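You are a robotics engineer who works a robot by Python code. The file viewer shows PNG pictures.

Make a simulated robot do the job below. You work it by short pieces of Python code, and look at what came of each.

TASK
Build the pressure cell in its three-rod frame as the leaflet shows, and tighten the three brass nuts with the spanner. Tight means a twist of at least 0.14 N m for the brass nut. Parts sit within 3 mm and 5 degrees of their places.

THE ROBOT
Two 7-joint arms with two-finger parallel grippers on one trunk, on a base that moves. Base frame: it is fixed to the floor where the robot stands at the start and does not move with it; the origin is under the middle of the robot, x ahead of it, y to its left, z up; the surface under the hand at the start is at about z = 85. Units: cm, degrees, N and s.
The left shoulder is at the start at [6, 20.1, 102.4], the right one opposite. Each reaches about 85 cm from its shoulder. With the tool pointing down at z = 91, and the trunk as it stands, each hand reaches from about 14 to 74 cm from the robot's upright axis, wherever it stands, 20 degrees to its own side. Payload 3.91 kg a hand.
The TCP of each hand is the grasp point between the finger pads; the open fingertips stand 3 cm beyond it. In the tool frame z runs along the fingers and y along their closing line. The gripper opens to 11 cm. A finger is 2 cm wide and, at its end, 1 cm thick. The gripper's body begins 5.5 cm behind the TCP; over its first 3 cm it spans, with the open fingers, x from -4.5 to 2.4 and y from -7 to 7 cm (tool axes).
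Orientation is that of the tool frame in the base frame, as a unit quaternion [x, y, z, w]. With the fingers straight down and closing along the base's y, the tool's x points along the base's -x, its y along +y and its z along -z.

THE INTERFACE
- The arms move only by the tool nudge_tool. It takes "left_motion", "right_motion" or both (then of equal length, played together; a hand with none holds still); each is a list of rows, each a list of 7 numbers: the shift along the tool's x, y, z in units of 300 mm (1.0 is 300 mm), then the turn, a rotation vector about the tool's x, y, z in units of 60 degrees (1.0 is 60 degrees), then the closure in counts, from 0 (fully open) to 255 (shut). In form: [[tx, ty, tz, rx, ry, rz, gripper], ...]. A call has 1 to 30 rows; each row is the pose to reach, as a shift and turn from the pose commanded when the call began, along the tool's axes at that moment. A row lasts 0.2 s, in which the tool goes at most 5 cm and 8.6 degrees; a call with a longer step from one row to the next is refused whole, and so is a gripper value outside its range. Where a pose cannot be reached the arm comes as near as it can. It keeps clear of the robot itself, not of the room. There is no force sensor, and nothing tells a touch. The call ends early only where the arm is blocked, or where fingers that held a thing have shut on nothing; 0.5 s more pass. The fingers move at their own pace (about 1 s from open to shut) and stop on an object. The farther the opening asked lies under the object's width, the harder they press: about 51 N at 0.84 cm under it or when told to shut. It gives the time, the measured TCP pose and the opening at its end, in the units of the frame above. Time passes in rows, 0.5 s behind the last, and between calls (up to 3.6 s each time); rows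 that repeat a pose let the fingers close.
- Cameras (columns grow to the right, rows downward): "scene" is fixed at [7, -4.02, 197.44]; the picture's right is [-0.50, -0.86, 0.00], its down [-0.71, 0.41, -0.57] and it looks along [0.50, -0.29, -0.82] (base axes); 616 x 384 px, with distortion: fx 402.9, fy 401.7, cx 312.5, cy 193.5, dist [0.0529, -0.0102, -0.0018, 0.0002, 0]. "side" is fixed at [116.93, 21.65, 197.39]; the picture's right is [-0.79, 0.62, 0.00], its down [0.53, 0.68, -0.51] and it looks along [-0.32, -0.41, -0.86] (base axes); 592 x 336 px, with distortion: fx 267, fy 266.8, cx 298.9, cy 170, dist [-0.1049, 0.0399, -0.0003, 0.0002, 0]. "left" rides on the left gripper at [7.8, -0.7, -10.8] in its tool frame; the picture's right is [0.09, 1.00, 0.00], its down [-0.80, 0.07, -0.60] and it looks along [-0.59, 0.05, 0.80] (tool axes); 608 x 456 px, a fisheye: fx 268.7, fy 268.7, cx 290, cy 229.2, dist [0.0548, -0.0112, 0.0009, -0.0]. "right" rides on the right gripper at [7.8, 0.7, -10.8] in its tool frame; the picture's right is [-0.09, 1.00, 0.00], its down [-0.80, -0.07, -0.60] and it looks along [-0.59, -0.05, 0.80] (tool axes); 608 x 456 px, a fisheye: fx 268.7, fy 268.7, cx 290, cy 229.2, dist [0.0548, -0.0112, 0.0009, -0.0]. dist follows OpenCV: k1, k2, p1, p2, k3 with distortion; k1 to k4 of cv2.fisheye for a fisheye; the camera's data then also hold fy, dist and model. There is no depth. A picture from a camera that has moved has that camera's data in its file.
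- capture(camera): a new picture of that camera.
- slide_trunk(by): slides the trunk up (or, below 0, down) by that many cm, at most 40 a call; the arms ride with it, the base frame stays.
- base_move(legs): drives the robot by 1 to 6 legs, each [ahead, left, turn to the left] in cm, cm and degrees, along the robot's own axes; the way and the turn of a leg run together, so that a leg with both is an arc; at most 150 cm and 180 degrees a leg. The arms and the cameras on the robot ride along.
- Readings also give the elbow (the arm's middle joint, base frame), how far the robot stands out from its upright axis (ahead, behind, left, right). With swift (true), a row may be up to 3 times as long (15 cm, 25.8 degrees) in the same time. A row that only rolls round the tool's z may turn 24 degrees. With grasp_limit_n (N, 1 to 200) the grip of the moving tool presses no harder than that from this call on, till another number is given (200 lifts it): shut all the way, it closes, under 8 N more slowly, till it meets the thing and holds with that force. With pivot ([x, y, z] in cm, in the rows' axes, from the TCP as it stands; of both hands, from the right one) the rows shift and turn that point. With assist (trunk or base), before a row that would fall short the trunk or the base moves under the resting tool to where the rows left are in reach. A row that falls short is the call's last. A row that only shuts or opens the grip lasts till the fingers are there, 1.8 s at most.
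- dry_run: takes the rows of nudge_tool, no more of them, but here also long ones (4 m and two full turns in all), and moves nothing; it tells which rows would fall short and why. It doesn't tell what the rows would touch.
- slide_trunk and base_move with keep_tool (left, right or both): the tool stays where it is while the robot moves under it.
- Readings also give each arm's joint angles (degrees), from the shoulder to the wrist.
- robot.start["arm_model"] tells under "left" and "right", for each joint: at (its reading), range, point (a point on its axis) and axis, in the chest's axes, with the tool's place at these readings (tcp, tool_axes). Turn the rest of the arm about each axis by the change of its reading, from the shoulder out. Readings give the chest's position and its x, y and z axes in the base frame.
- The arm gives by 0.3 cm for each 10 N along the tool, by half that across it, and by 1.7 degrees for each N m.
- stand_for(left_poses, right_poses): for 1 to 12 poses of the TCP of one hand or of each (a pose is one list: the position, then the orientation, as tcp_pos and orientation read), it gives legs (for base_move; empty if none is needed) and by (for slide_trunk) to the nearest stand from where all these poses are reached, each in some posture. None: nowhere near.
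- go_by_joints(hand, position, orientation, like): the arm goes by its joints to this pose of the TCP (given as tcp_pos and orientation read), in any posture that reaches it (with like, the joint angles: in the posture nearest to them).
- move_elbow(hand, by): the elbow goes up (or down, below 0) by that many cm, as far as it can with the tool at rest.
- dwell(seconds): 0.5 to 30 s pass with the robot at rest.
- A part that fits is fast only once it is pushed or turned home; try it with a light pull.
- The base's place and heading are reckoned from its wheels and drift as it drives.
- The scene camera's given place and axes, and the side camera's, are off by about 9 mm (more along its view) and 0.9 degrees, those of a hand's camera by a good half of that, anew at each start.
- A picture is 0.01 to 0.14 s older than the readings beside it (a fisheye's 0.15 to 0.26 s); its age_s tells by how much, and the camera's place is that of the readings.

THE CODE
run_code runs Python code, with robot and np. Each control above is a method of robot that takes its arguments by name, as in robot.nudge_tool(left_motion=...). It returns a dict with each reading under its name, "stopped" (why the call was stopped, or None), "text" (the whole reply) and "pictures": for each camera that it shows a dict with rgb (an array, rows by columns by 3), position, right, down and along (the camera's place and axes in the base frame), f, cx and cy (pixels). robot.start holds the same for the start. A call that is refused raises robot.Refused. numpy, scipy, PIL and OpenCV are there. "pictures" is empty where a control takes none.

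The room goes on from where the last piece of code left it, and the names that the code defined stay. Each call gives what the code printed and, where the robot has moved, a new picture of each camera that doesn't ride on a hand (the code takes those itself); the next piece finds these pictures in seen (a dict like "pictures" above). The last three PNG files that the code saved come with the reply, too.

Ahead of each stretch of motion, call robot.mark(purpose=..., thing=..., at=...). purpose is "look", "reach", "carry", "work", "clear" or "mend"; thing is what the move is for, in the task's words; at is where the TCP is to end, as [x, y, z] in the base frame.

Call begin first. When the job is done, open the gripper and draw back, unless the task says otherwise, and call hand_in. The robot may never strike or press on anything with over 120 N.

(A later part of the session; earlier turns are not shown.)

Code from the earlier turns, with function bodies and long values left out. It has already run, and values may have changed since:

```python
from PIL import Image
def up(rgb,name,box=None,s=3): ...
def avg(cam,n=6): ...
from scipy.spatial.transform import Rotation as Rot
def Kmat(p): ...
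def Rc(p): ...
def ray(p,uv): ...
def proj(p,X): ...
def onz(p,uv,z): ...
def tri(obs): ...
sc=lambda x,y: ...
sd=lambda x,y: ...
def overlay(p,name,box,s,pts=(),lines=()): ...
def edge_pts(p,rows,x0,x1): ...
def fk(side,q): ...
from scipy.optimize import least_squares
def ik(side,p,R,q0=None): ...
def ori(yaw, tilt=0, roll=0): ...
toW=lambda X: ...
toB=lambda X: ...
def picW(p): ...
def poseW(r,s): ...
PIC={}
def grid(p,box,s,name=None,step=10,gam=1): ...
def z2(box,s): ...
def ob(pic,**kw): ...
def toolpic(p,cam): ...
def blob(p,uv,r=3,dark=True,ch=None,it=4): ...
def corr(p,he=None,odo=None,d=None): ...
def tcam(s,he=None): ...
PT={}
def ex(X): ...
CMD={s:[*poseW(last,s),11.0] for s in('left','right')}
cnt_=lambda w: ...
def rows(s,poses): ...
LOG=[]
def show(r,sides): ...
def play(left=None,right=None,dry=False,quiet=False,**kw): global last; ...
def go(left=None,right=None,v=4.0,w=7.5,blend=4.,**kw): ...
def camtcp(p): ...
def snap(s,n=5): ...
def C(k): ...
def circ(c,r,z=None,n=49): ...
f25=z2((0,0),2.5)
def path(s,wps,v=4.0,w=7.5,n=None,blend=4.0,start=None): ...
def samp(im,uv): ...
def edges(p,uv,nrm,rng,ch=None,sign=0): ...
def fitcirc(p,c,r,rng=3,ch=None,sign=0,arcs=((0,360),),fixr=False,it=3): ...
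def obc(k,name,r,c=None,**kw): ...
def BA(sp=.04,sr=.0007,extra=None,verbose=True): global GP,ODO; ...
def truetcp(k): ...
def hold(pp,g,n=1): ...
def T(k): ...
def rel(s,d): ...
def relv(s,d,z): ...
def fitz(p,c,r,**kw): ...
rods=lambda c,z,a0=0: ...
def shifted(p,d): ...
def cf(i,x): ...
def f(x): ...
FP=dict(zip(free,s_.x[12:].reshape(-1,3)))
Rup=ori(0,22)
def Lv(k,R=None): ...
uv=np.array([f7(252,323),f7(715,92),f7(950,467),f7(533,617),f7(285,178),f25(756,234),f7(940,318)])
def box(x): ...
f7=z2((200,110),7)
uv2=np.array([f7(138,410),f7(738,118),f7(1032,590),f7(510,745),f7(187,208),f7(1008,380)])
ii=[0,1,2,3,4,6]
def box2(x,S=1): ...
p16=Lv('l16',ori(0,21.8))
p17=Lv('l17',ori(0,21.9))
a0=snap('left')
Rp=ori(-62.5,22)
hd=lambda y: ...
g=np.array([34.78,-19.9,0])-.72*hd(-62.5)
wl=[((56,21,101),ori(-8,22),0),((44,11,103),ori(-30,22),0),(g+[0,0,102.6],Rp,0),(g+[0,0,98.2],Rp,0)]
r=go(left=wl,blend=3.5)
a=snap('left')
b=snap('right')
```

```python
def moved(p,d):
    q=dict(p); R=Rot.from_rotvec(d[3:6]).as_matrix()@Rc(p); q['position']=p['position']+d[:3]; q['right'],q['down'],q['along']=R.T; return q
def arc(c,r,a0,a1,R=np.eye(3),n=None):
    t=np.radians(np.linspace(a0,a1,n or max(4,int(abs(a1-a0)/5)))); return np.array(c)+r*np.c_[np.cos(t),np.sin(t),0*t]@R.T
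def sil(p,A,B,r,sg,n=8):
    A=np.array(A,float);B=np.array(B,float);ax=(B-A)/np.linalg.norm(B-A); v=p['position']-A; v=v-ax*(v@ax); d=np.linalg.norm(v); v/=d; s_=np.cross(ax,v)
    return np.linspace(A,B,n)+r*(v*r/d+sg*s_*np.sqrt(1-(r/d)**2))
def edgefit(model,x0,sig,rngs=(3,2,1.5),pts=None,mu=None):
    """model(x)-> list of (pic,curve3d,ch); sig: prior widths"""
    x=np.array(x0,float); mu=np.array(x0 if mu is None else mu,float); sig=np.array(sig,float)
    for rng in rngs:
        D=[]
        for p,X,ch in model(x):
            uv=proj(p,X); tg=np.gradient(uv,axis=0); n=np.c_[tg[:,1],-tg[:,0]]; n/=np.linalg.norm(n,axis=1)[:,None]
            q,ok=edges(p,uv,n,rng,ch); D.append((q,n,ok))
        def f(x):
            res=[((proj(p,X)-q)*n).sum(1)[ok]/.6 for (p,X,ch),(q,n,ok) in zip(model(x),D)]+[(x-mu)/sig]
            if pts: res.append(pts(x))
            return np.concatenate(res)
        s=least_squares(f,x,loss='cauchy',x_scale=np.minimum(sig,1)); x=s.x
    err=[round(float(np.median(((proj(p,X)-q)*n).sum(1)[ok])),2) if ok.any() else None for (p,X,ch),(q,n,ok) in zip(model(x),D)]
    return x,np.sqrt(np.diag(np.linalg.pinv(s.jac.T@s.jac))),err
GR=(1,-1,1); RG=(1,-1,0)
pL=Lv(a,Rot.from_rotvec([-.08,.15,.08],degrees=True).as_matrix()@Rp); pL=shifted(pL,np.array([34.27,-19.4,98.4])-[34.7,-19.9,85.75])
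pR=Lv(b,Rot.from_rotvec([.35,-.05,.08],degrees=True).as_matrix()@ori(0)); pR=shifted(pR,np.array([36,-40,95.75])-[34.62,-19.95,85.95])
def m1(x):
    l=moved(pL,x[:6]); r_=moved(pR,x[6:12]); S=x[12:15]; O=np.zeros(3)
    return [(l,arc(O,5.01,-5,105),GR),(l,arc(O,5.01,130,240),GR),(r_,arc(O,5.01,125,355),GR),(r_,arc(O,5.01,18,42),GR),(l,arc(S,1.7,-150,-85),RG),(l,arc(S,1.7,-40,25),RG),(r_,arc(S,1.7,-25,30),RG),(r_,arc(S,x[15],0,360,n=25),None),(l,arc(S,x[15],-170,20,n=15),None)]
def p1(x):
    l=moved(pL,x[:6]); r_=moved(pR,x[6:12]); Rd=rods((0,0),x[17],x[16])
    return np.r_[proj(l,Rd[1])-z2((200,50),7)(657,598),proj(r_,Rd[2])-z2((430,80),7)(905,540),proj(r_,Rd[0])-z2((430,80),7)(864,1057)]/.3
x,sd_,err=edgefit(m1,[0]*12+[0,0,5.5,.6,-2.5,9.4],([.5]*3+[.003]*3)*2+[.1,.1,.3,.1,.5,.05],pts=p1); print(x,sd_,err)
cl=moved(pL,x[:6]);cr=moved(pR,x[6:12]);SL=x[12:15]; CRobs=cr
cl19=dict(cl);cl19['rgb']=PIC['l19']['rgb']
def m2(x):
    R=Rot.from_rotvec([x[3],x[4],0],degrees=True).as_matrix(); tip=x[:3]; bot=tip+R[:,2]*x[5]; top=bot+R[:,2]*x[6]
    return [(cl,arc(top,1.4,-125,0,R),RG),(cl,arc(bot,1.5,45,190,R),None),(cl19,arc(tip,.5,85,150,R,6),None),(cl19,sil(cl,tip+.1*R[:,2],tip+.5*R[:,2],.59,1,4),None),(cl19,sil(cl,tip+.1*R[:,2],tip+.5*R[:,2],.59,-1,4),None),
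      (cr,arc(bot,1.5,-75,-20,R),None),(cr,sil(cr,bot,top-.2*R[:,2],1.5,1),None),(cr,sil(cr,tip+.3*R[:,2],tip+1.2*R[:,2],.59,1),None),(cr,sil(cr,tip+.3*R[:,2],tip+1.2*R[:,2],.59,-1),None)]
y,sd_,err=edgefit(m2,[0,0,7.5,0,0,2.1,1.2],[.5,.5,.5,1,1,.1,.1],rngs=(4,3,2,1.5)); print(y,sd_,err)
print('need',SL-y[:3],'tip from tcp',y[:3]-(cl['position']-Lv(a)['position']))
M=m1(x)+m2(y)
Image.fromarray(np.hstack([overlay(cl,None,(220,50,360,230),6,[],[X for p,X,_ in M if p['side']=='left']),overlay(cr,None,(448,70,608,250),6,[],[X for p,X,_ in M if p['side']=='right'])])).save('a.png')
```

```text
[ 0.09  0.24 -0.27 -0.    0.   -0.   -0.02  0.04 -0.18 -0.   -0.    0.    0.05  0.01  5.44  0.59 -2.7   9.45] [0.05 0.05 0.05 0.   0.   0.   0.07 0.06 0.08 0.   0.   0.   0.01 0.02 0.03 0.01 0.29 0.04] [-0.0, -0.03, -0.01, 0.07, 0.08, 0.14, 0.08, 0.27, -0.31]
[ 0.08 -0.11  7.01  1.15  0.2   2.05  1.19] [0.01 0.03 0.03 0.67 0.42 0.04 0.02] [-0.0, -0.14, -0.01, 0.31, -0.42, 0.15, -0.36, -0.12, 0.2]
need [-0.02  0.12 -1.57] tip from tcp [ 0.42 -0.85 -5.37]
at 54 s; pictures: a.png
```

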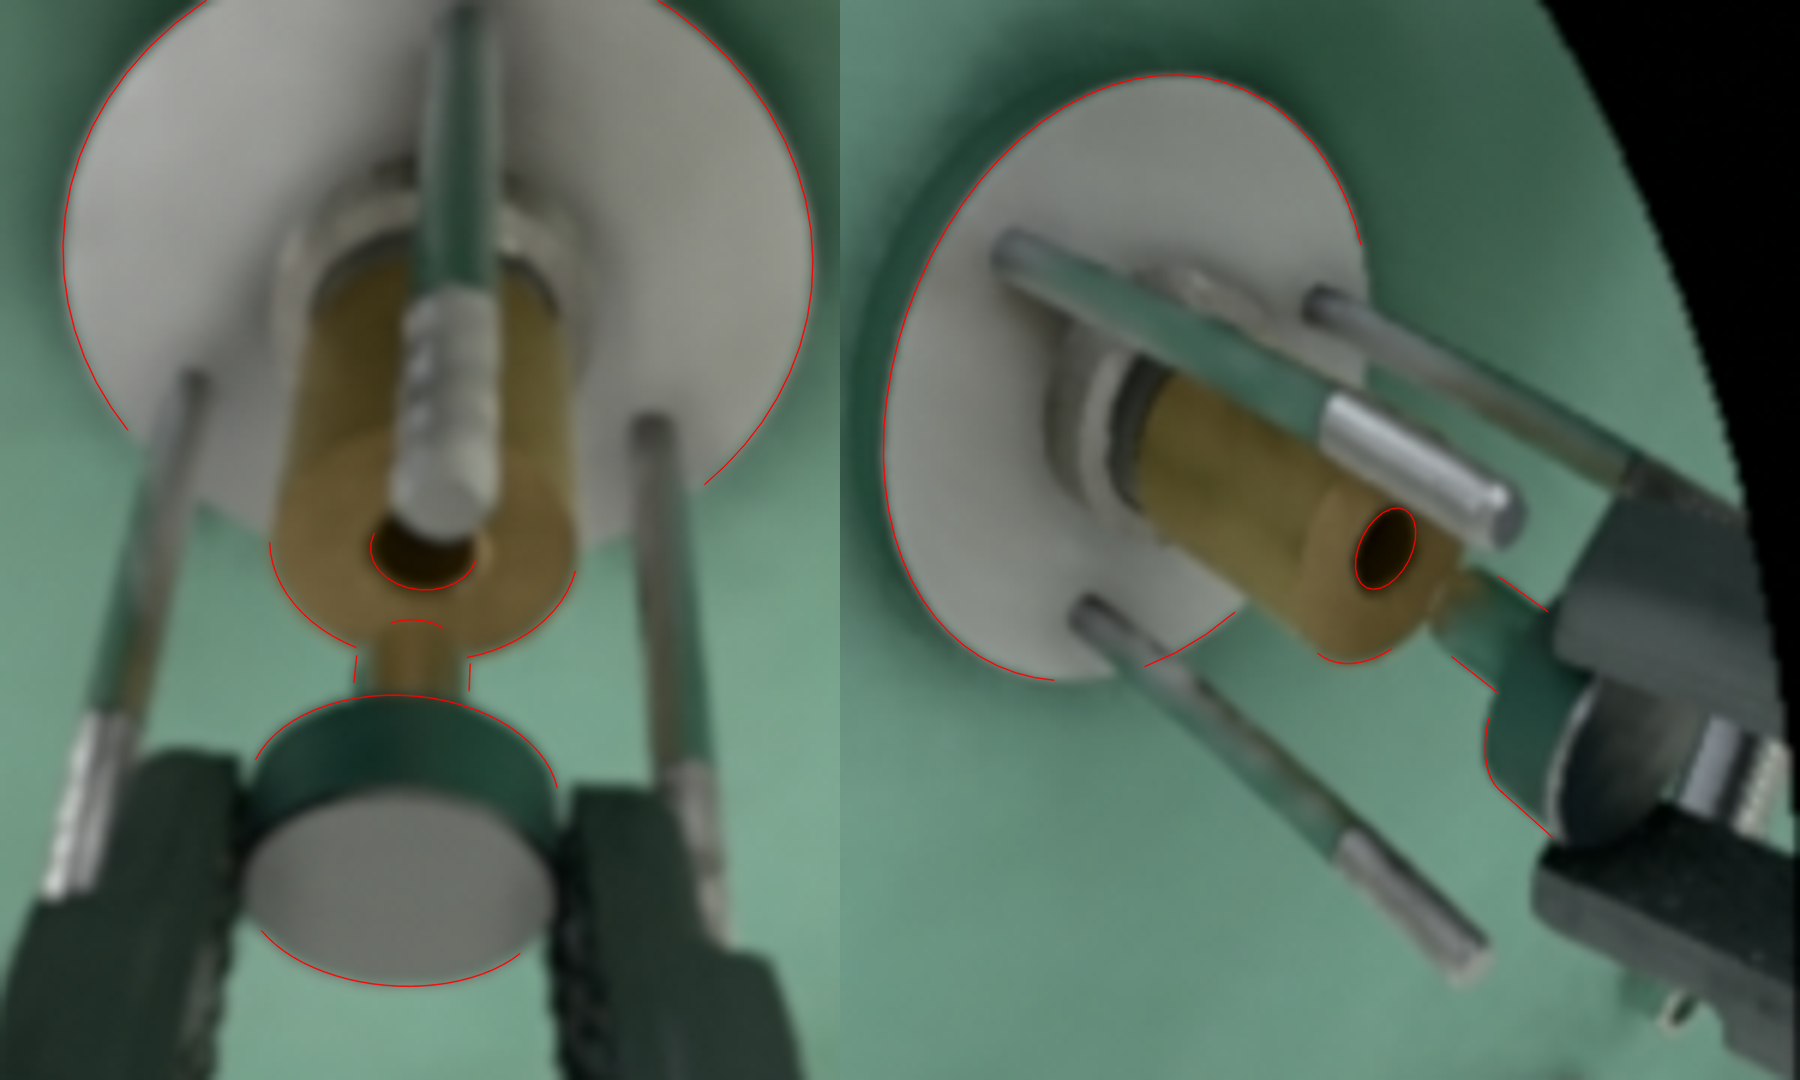

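```python
r=go(left=[(CMD['left'][0]+[-.02,.1,-1.3],None,0)],v=.6)
def track():
    k=snap('left'); c0=dict(cl); c0['rgb']=PIC[k]['rgb']
    def m(x):
        l=moved(c0,x); O=np.zeros(3); A=rods((0,0),0,-2.7)
        return [(l,arc(O,5.01,0,105),GR),(l,arc(O,5.01,130,235),GR),(l,sil(l,SL-[0,0,1.2],SL-[0,0,2.8],1.7,1),(1,0,-1)),(l,sil(l,SL-[0,0,1.2],SL-[0,0,2.8],1.7,-1),(1,0,-1))]
    d0=np.r_[CMD['left'][0]-PIC['l20']['cmd'][0],0,0,0]
    d,sd_,err=edgefit(m,d0,[.3]*3+[.001]*3,rngs=(5,3,2,1.5)); print('moved',d[:3],sd_[:3],err,'need',SL-y[:3]-d[:3])
    q=moved(c0,d); kb=snap('right'); q2=dict(cr); q2['rgb']=PIC[kb]['rgb']; yy=y.copy(); yy[:3]+=d[:3]
    Image.fromarray(np.hstack([overlay(q,None,(220,50,360,230),6,[],[X for p,X,_ in m(d)]+[arc(rods((0,0),9.45,-2.7)[1],.3,0,360)]),overlay(q2,None,(480,110,600,230),9,[],[X for p,X,_ in m2(yy) if p['side']=='right'])])).save('a.png'); return d
d=track()
```

```text
left t 54.9 read [ 34.35 -19.25  97.11] -cmd [-0.08 -0.09  0.21] rot [-0.14  0.22  0.13] w 2.96 q [-45  42  13  97 -28  39  12]
l21 cam-tcp [ 34.33 -19.16  97.11] -cmd [-0.1   0.    0.21] rot [0.05 0.26 0.17]
moved [ 0.07  0.2  -1.24] [0.02 0.02 0.04] [0.02, 0.04, -0.45, 0.37] need [-0.09 -0.08 -0.33]
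r19 cam-tcp [ 36.   -40.08  95.82] -cmd [-0.   -0.08 -0.18] rot [ 0.35 -0.04  0.11]
at 55 s; pictures: scene, side, a.png
```

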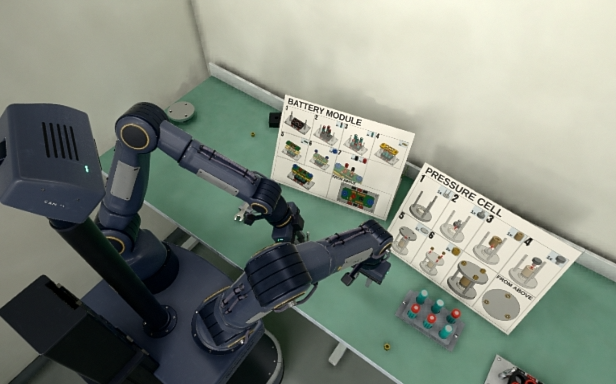

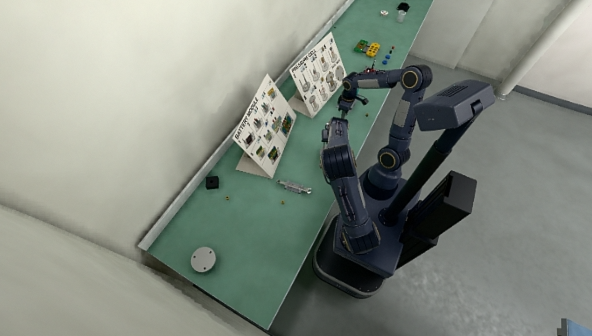

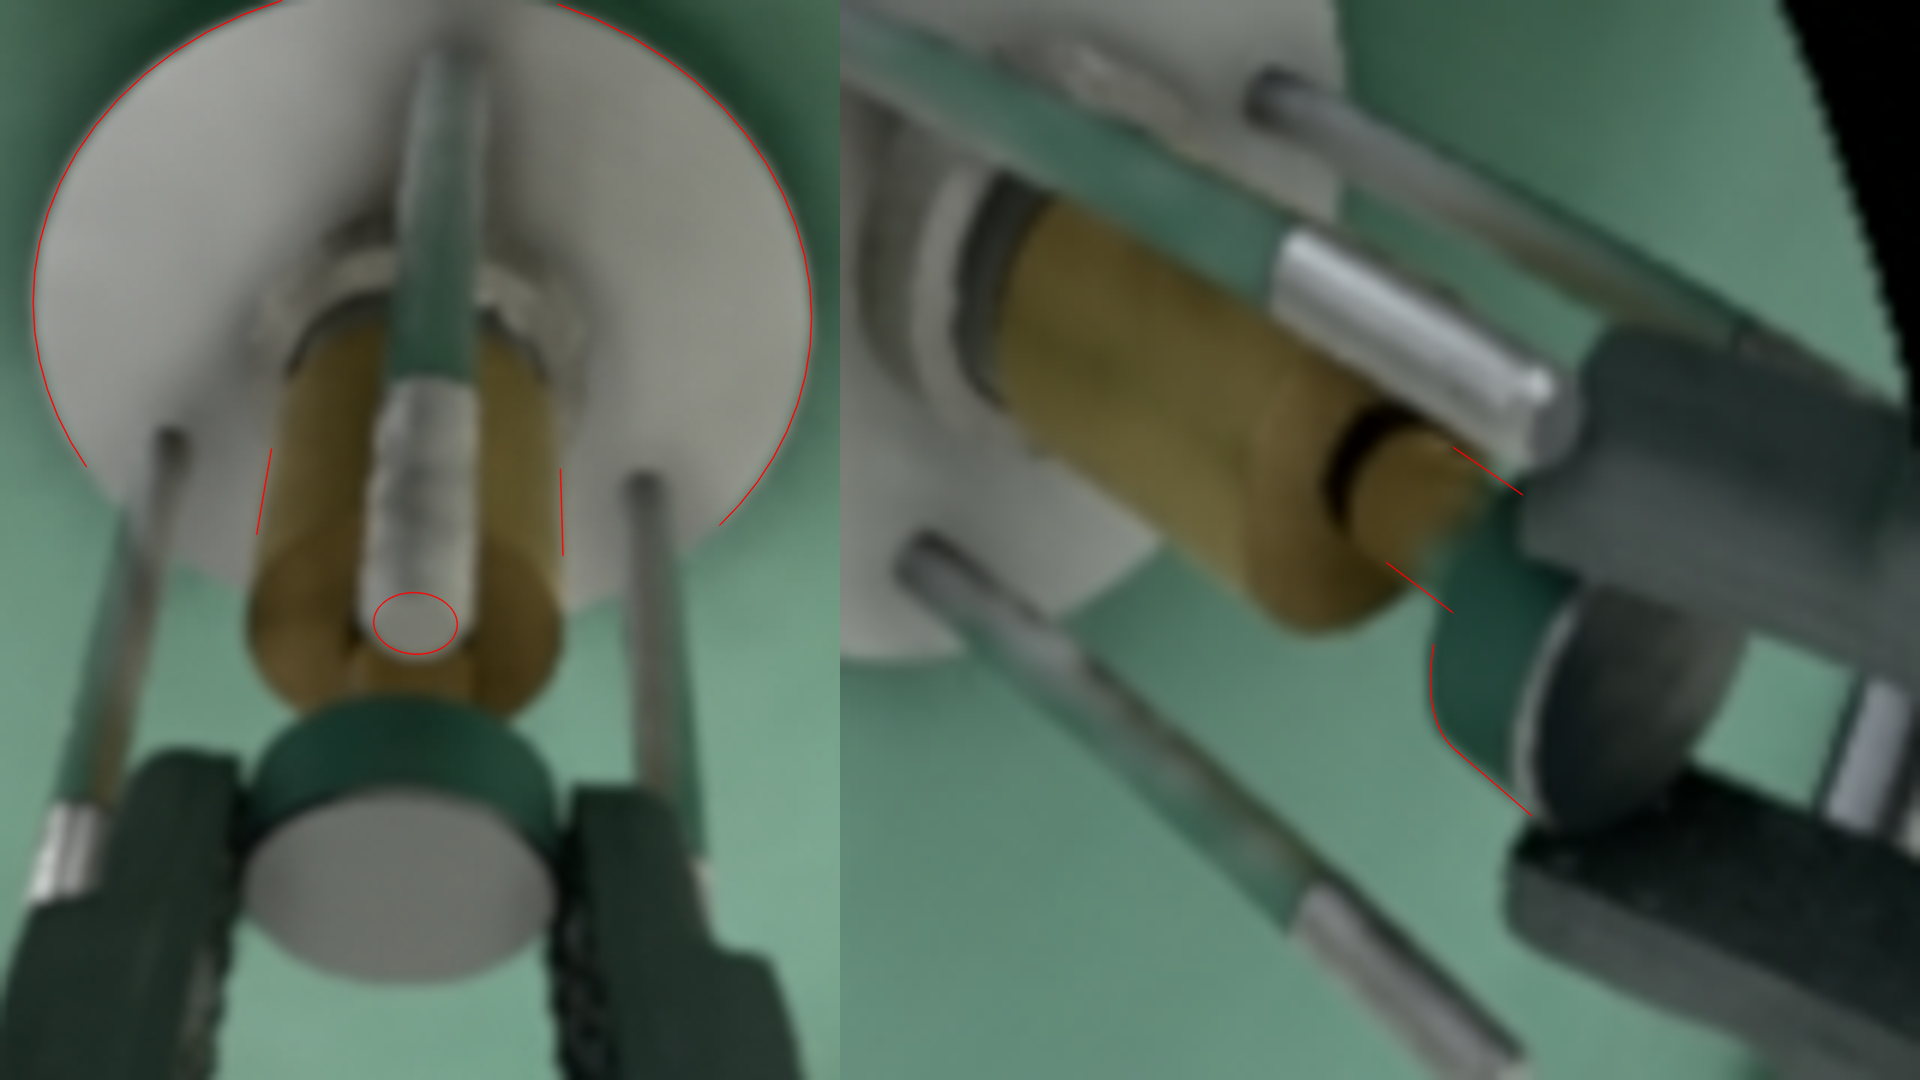

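```python
g=CMD['left'][0]+[-.08,-.05,0]
r=play(left=[(g-[0,0,d_],Rp,0.) for d_ in(.08,.3,.55,.75,.85)])
d=track()
```

```text
left t 56.3 read [ 34.03 -19.16  96.01] -cmd [-0.32  0.06 -0.04] rot [-0.14  0.22  0.13] w 2.96 q [-46  43  12  98 -28  37  12]
l22 cam-tcp [ 34.21 -19.26  96.1 ] -cmd [-0.14 -0.05  0.05] rot [-0.05  0.31  0.09]
moved [-0.03  0.1  -2.22] [0.02 0.02 0.04] [0.07, 0.01, -0.85, 0.09] need [0.01 0.02 0.65]
r20 cam-tcp [ 36.   -40.08  95.82] -cmd [-0.   -0.08 -0.18] rot [ 0.35 -0.03  0.11]
at 56 s; pictures: scene, side, a.png
```

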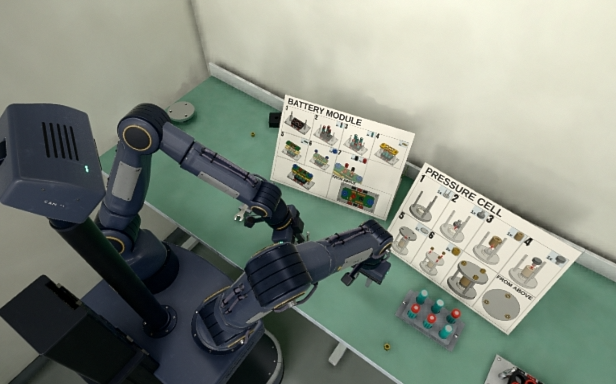

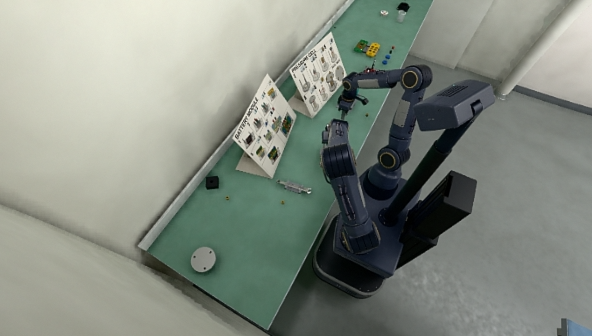

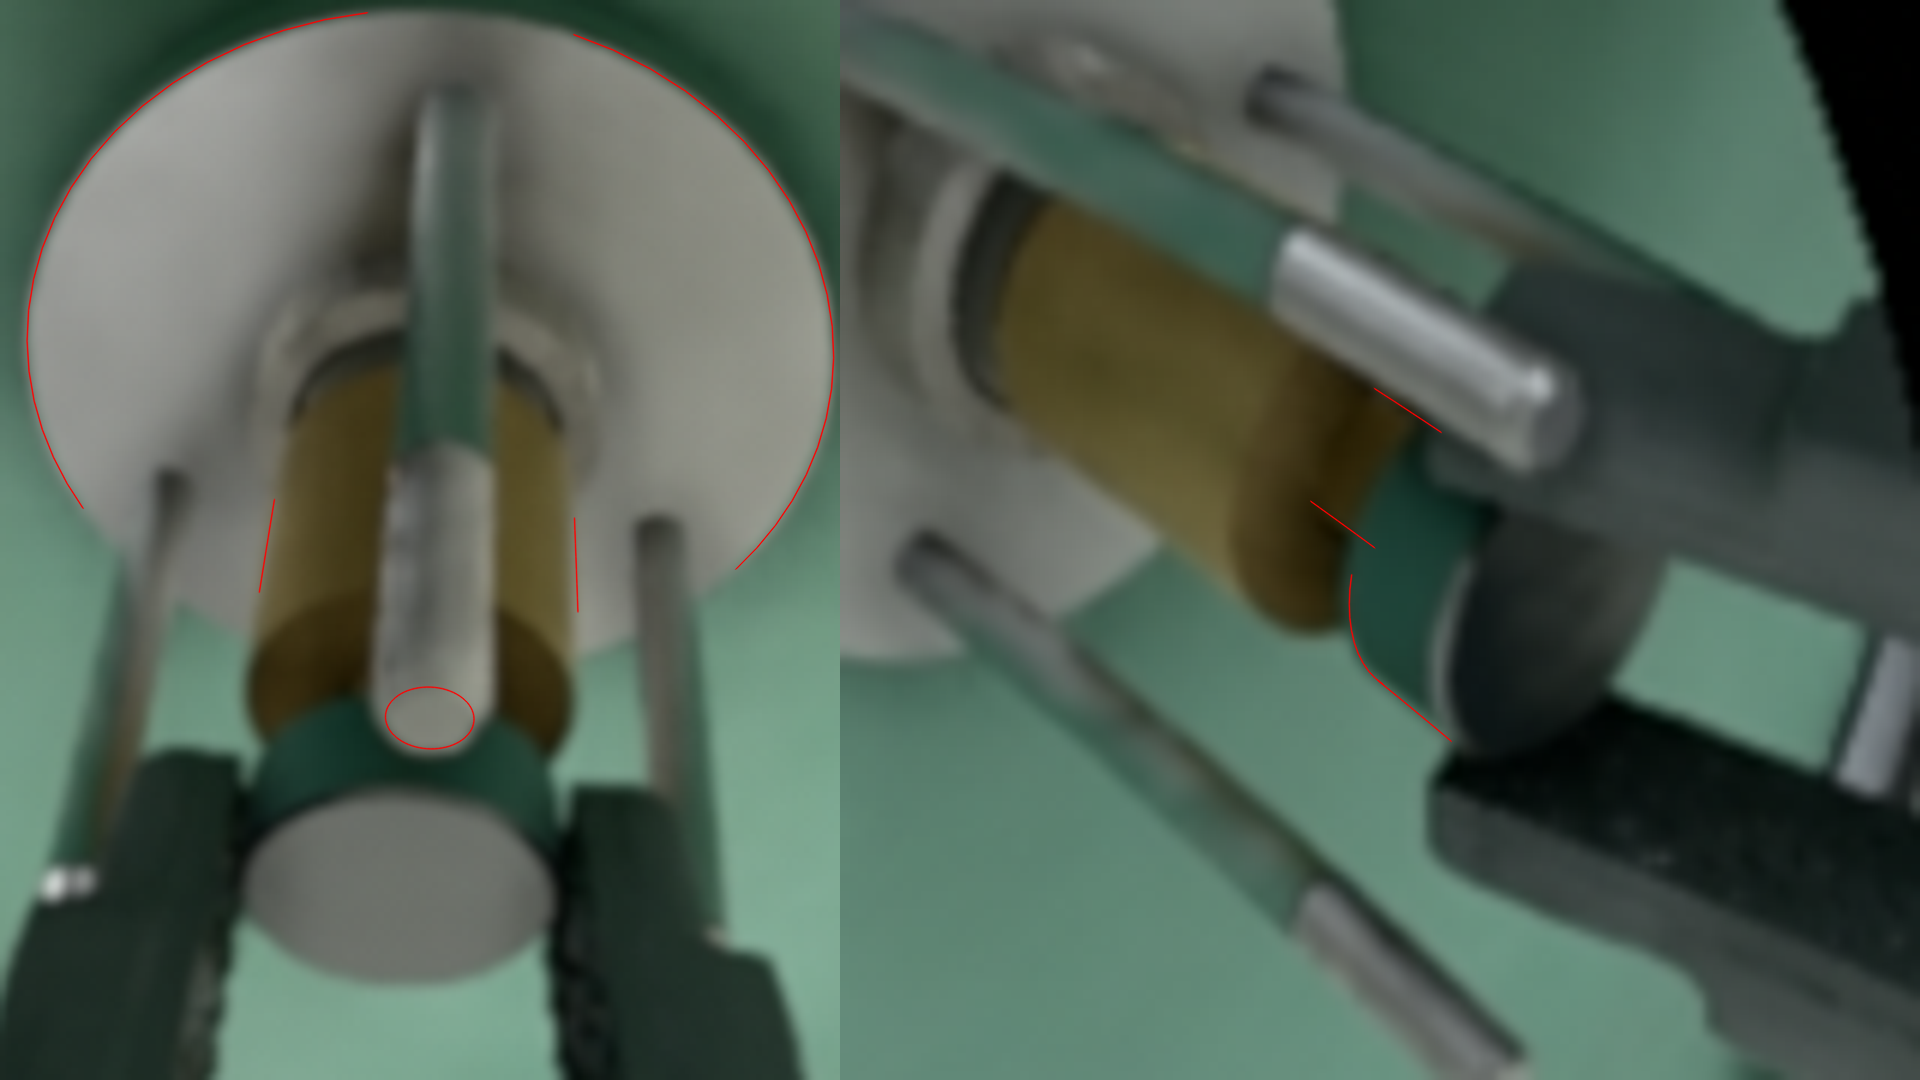

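```python
r=go(left=[(CMD['left'][0]+[.02,0,-1.35],None,0)],v=.6)
d=track()
```

```text
left t 57.4 read [ 34.17 -19.2   95.2 ] -cmd [-0.19  0.01  0.5 ] rot [-0.14  0.2   0.03] w 2.96 q [-46  44  12  99 -29  35  13]
l23 cam-tcp [ 34.22 -19.34  95.13] -cmd [-0.15 -0.13  0.43] rot [-0.12  0.25  0.16]
moved [-0.07  0.14 -3.23] [0.02 0.02 0.03] [0.07, -0.05, -1.02, -0.07] need [ 0.05 -0.02  1.66]
r21 cam-tcp [ 35.98 -40.07  95.83] -cmd [-0.02 -0.07 -0.17] rot [ 0.34 -0.05  0.11]
at 57 s; pictures: scene, side, a.png
```

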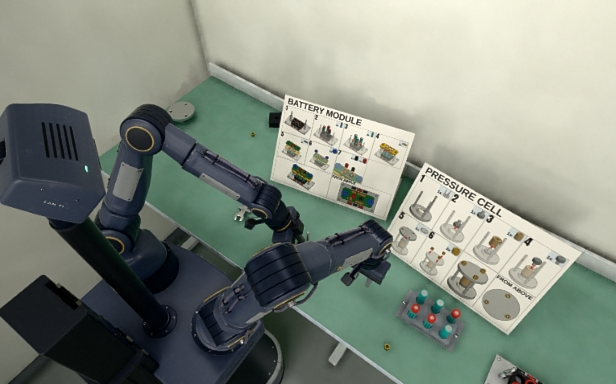

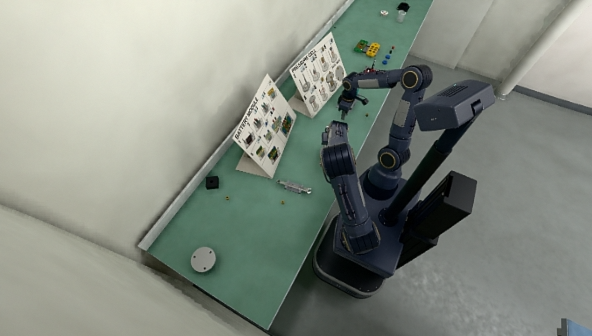

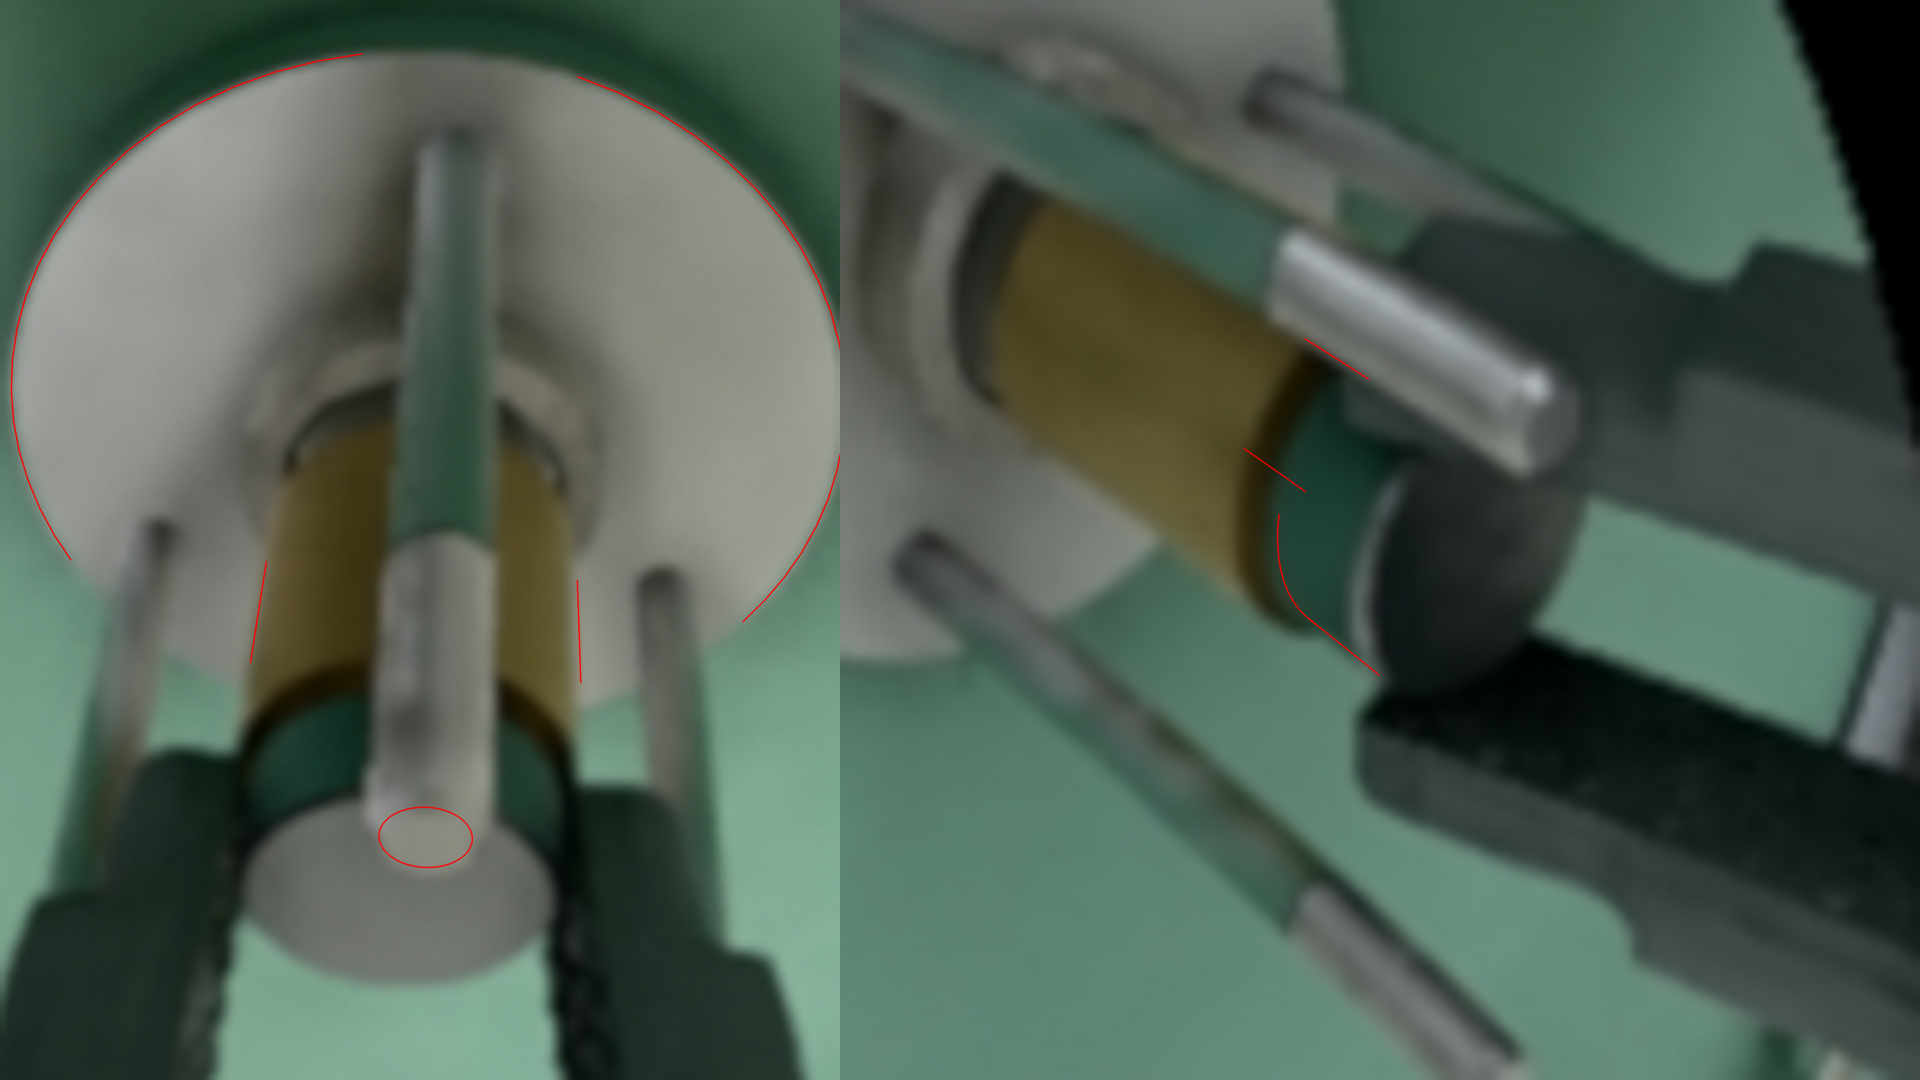

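```python
c0=CMD['left'][0]+[0,0,.3]; Rpl=ori(15.3); hv=np.array([57.25,53.05,96.5])
pl=[(c0,Rp,0.),(c0,Rp,3.9)]
pl+=path('left',[((c0[0]-.3,c0[1]+.6,101.5),None,3.9),((44,12,102),ori(-20,8),11),((56,50,100),Rpl,11),(hv,Rpl,11)],start=pl[-1],blend=2.5,v=4.6)
print(len(pl)); play(left=pl[-30:],dry=True)
robot.mark(purpose='clear',thing='upper piston',at=toB((c0[0],c0[1],101)))
play(left=pl[:2])
robot.mark(purpose='reach',thing='top plate',at=toB((57.2,53.05,90.7)))
r=play(left=pl[2:])
a=snap('left');b=snap('right')
overlay(C(a),'a.png',(0,0,608,330),2.5,[(X,k) for k,X in FP.items()]);
overlay(C(b),'c.png',(430,80,608,260),6,[],[]);
```

```text
23
every row is in reach
  left t 58.1 read [ 34.36 -19.22  95.06] -cmd [-0.01 -0.01  0.06] rot [-0.14  0.2   0.03] w 3.91 q [-45  44  12  99 -29  36  12]
  left t 63.3 read [57.14 53.07 96.61] -cmd [-0.11  0.02  0.11] rot [-0.16  0.01  0.15] w 10.93 q [ 23  52 -14  30  -6  88 -16]
l24 cam-tcp [57.27 53.08 96.61] -cmd [0.02 0.03 0.11] rot [-0.05  0.04  0.12]
r22 cam-tcp [ 35.93 -39.85  95.92] -cmd [-0.07  0.15 -0.08] rot [ 0.27 -0.04  0.12]
at 63 s; pictures: scene, side, a.png, c.png
```

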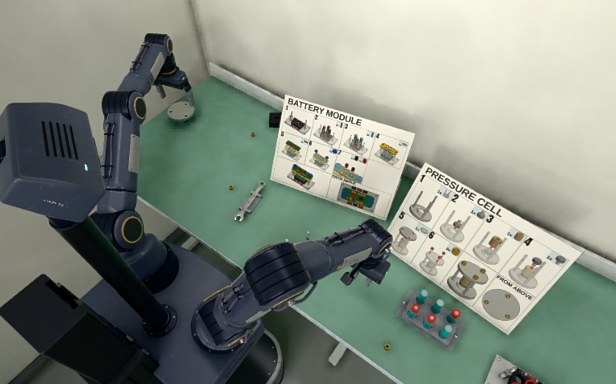

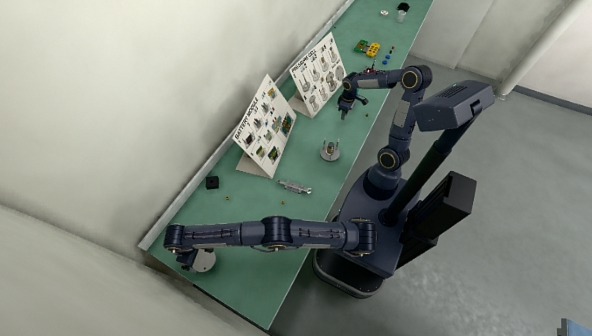

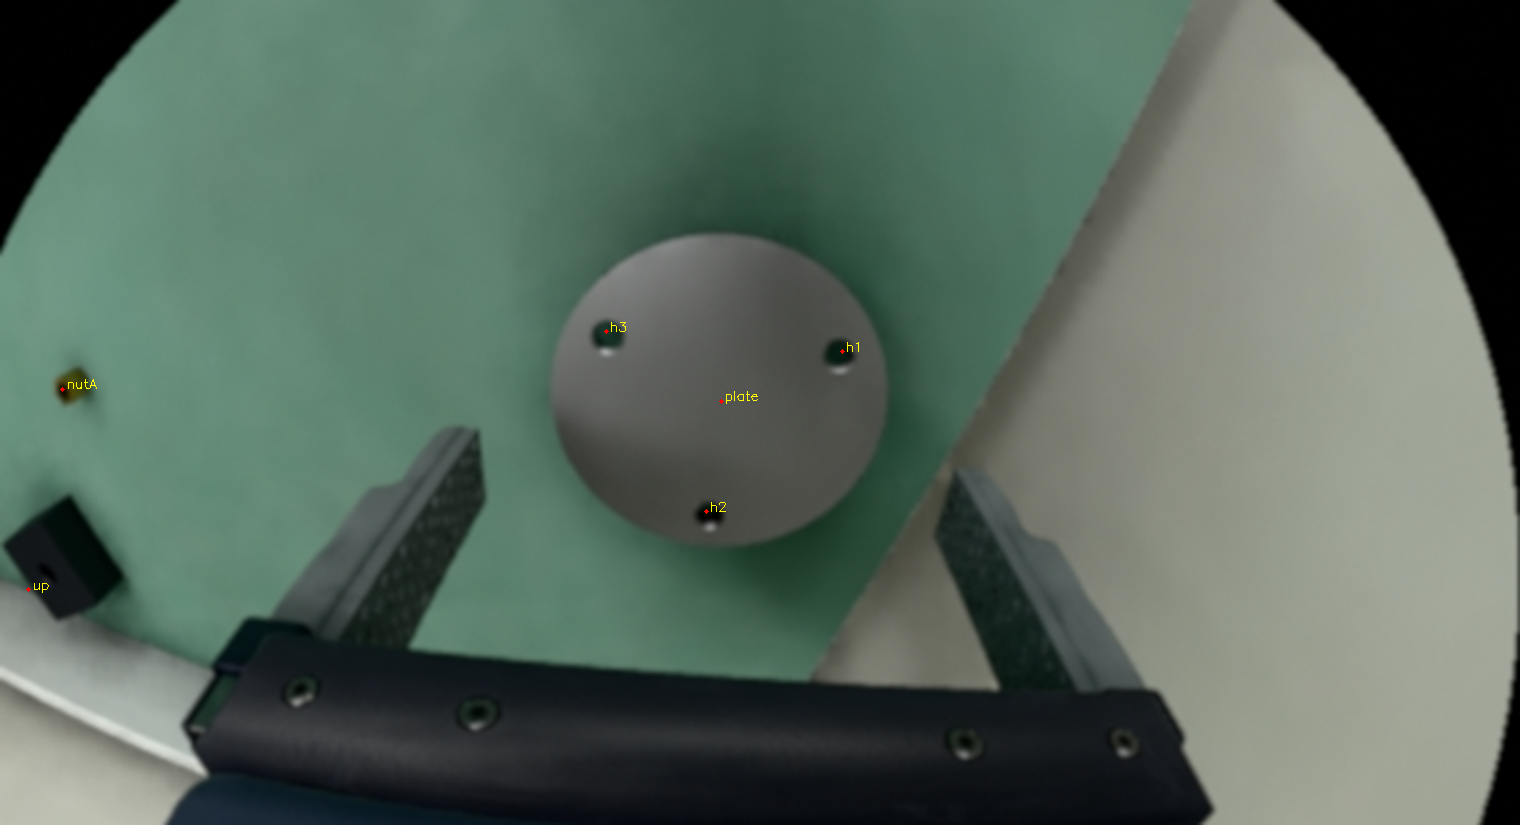

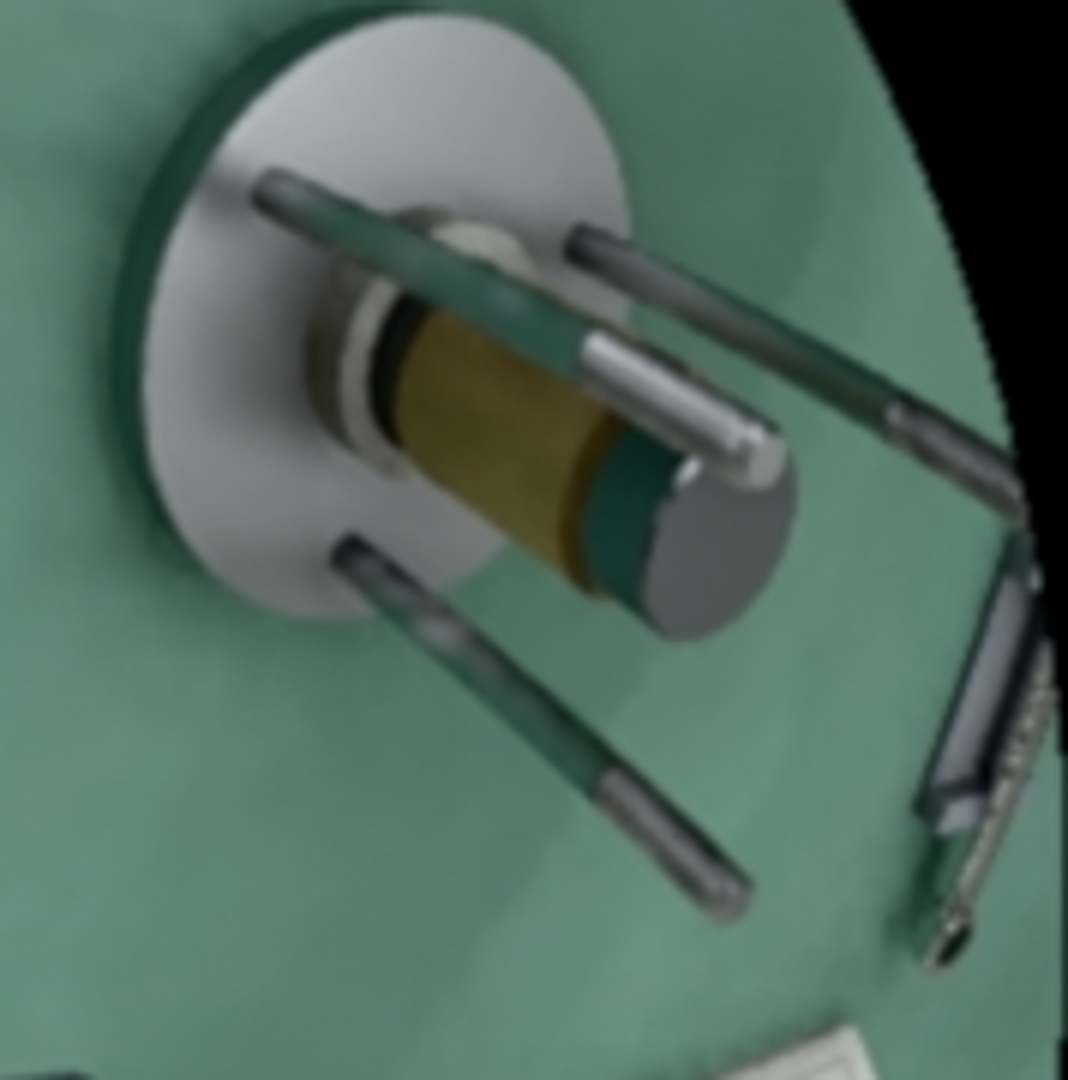

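```python
p=T(a); c=fitz(p,(0.05,-.05,-7.6),5.0,rng=4,ch=GR,sign=-1); print(c); c=c[0]
def holes(p,c,a0=0,rng=3):
    H=[fitcirc(p,X,.5,rng=rng) for X in rods(c,c[2],a0)]
    for i,h in enumerate(H): d=h[0]-c; print('  hole',h[0],'r %.3f e %.3f'%h[1:3],'R %.3f ang %.2f'%(np.hypot(*d[:2]),(np.degrees(np.arctan2(d[1],d[0]))-120*i+60)%120-60))
    return H
H=holes(p,c)
assert np.hypot(*c[:2])<.6 and abs(c[2]+7.6)<.6
g=rel('left',(c[0],c[1],c[2]+1.1))
r=go(left=[(g,None,11)],v=2)
a=snap('left');p=T(a); c=fitz(p,(0,0,-1.1),5.0,rng=6,ch=GR,sign=-1,arcs=((110,250),(-45,45))); print(c); c=c[0];H=holes(p,c)
overlay(p,'a.png',(150,80,420,300),5,[],[circ(c,5)]+[circ(*h[:2]) for h in H]);
```

```text
(array([ 0.16,  0.02, -7.96]), 0.005, 80)
  hole [ 3.9   0.06 -7.96] r 0.413 e 0.019 R 3.745 ang 0.67
  hole [-1.83  3.26 -7.96] r 0.408 e 0.011 R 3.800 ang 1.51
  hole [-1.74 -3.29 -7.96] r 0.437 e 0.010 R 3.810 ang 0.19
  left t 65.0 read [57.27 53.19 89.8 ] -cmd [-0.12  0.08  0.16] rot [-0.16  0.01  0.15] w 10.93 q [ 25  55 -14  37  -6  78 -16]
l25 cam-tcp [57.31 53.31 89.78] -cmd [-0.09  0.2   0.14] rot [-0.1  -0.1   0.25]
(array([ 0.15,  0.19, -1.21]), 0.007, 41)
  hole [ 3.95  0.24 -1.21] r 0.429 e 0.015 R 3.795 ang 0.72
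  hole [-1.85  3.43 -1.21] r 0.431 e 0.013 R 3.809 ang 1.70
  hole [-1.78 -3.08 -1.21] r 0.442 e 0.010 R 3.805 ang -0.53
at 65 s; pictures: scene, side, a.png
```

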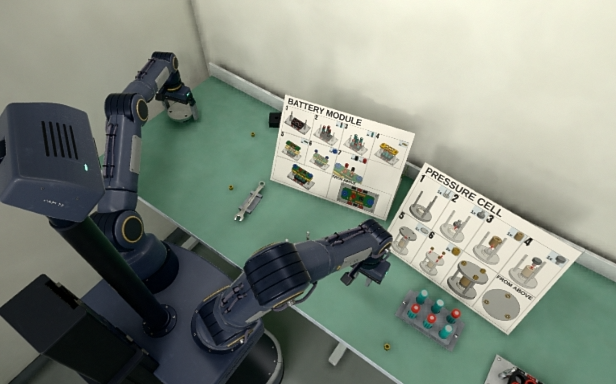

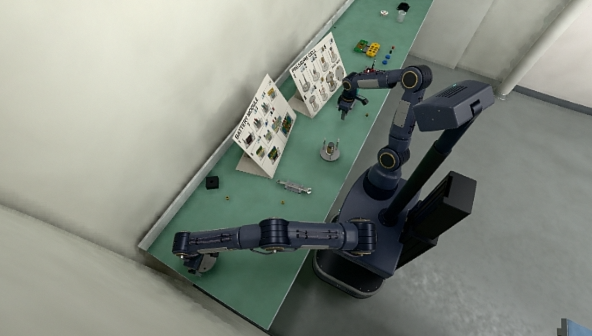

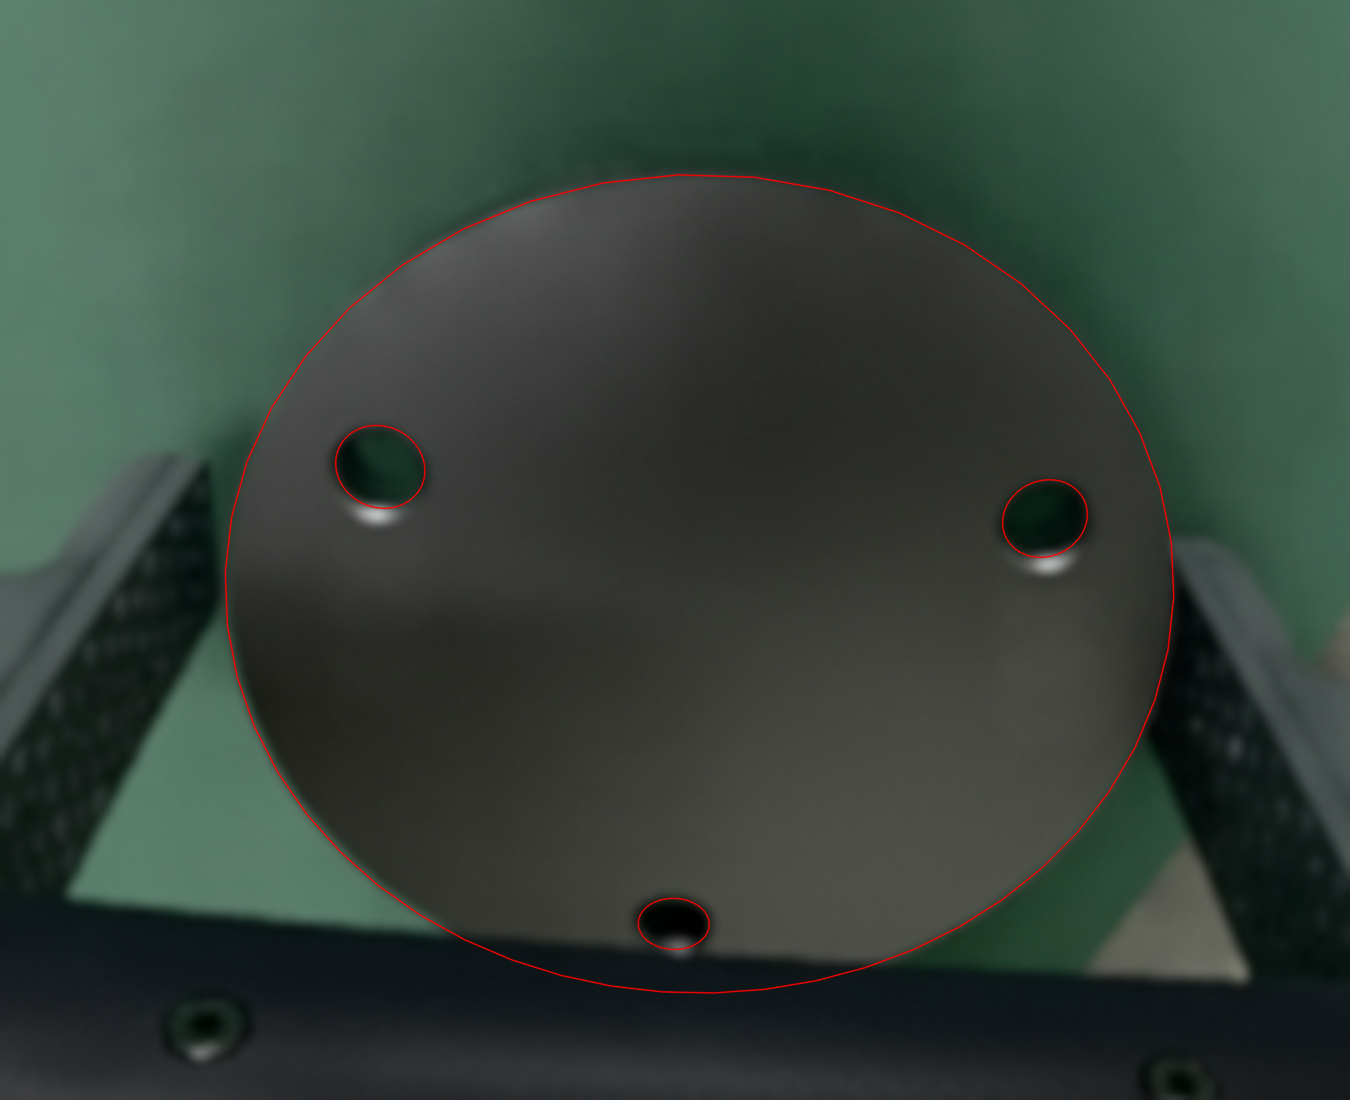

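```python
g=rel('left',(.08,.15,0))
r=play(left=[(g,Rpl,10.7),(g,Rpl,0.)],grasp_limit_n=7)
r=play(left=[(g,Rpl,0.)],grasp_limit_n=24)
a=snap('left');p=T(a); c=fitz(p,(0,0,-1.15),5.0,rng=6,ch=GR,sign=-1,arcs=((115,245),(-55,-35),(35,55))); print(c); c=c[0];H=holes(p,c)
assert 9.6<r['left_width']<10.2 and np.hypot(*c[:2])<.25
robot.mark(purpose='carry',thing='top plate',at=toB((34.75,-19.9,95.2)))
Rq=ori(-3.3)
r=go(left=[(g+[0,0,4.5],None,0),((52,38,100),ori(12),0),((34.78,-19.88,101.5),Rq,0),((34.78,-19.88,99),Rq,0)],blend=3,v=3.8)
last=robot.dwell(seconds=.5)
a=snap('left');b=snap('right')
grid(PIC[a],(150,60,420,300),5,'a.png',gam=.7)
grid(PIC[b],(430,70,608,270),6,'b.png',gam=.7);
```

```text
left t 66.9 read [57.24 53.27 89.75] -cmd [-0.19 -0.01  0.11] rot [-0.15  0.17  0.15] w 9.99 q [ 25  55 -14  36  -6  79 -16]
  left t 67.6 read [57.25 53.26 89.75] -cmd [-0.18 -0.01  0.11] rot [-0.22  0.26  0.15] w 9.97 q [ 25  55 -14  36  -6  79 -16]
l26 cam-tcp [57.39 53.19 89.81] -cmd [-0.04 -0.08  0.16] rot [-0.1   0.23  0.17]
(array([ 0.09, -0.01, -1.09]), 0.007, 38)
  hole [ 3.83  0.05 -1.09] r 0.407 e 0.015 R 3.737 ang 0.89
  hole [-1.92  3.22 -1.09] r 0.430 e 0.011 R 3.803 ang 1.94
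  hole [-1.85 -3.29 -1.09] r 0.436 e 0.005 R 3.818 ang -0.64
  left t 73.9 read [ 34.61 -19.77  99.33] -cmd [-0.17  0.11  0.33] rot [-0.1  -0.06  0.2 ] w 9.97 q [-55  52   2  74 -14  72  60]
l27 cam-tcp [ 34.77 -19.9   99.19] -cmd [-0.01 -0.02  0.19] rot [-0.02 -0.15  0.21]
r23 cam-tcp [ 36.03 -40.07  95.88] -cmd [ 0.03 -0.07 -0.12] rot [ 0.28 -0.    0.21]
at 74 s; pictures: scene, side, a.png, b.png
```

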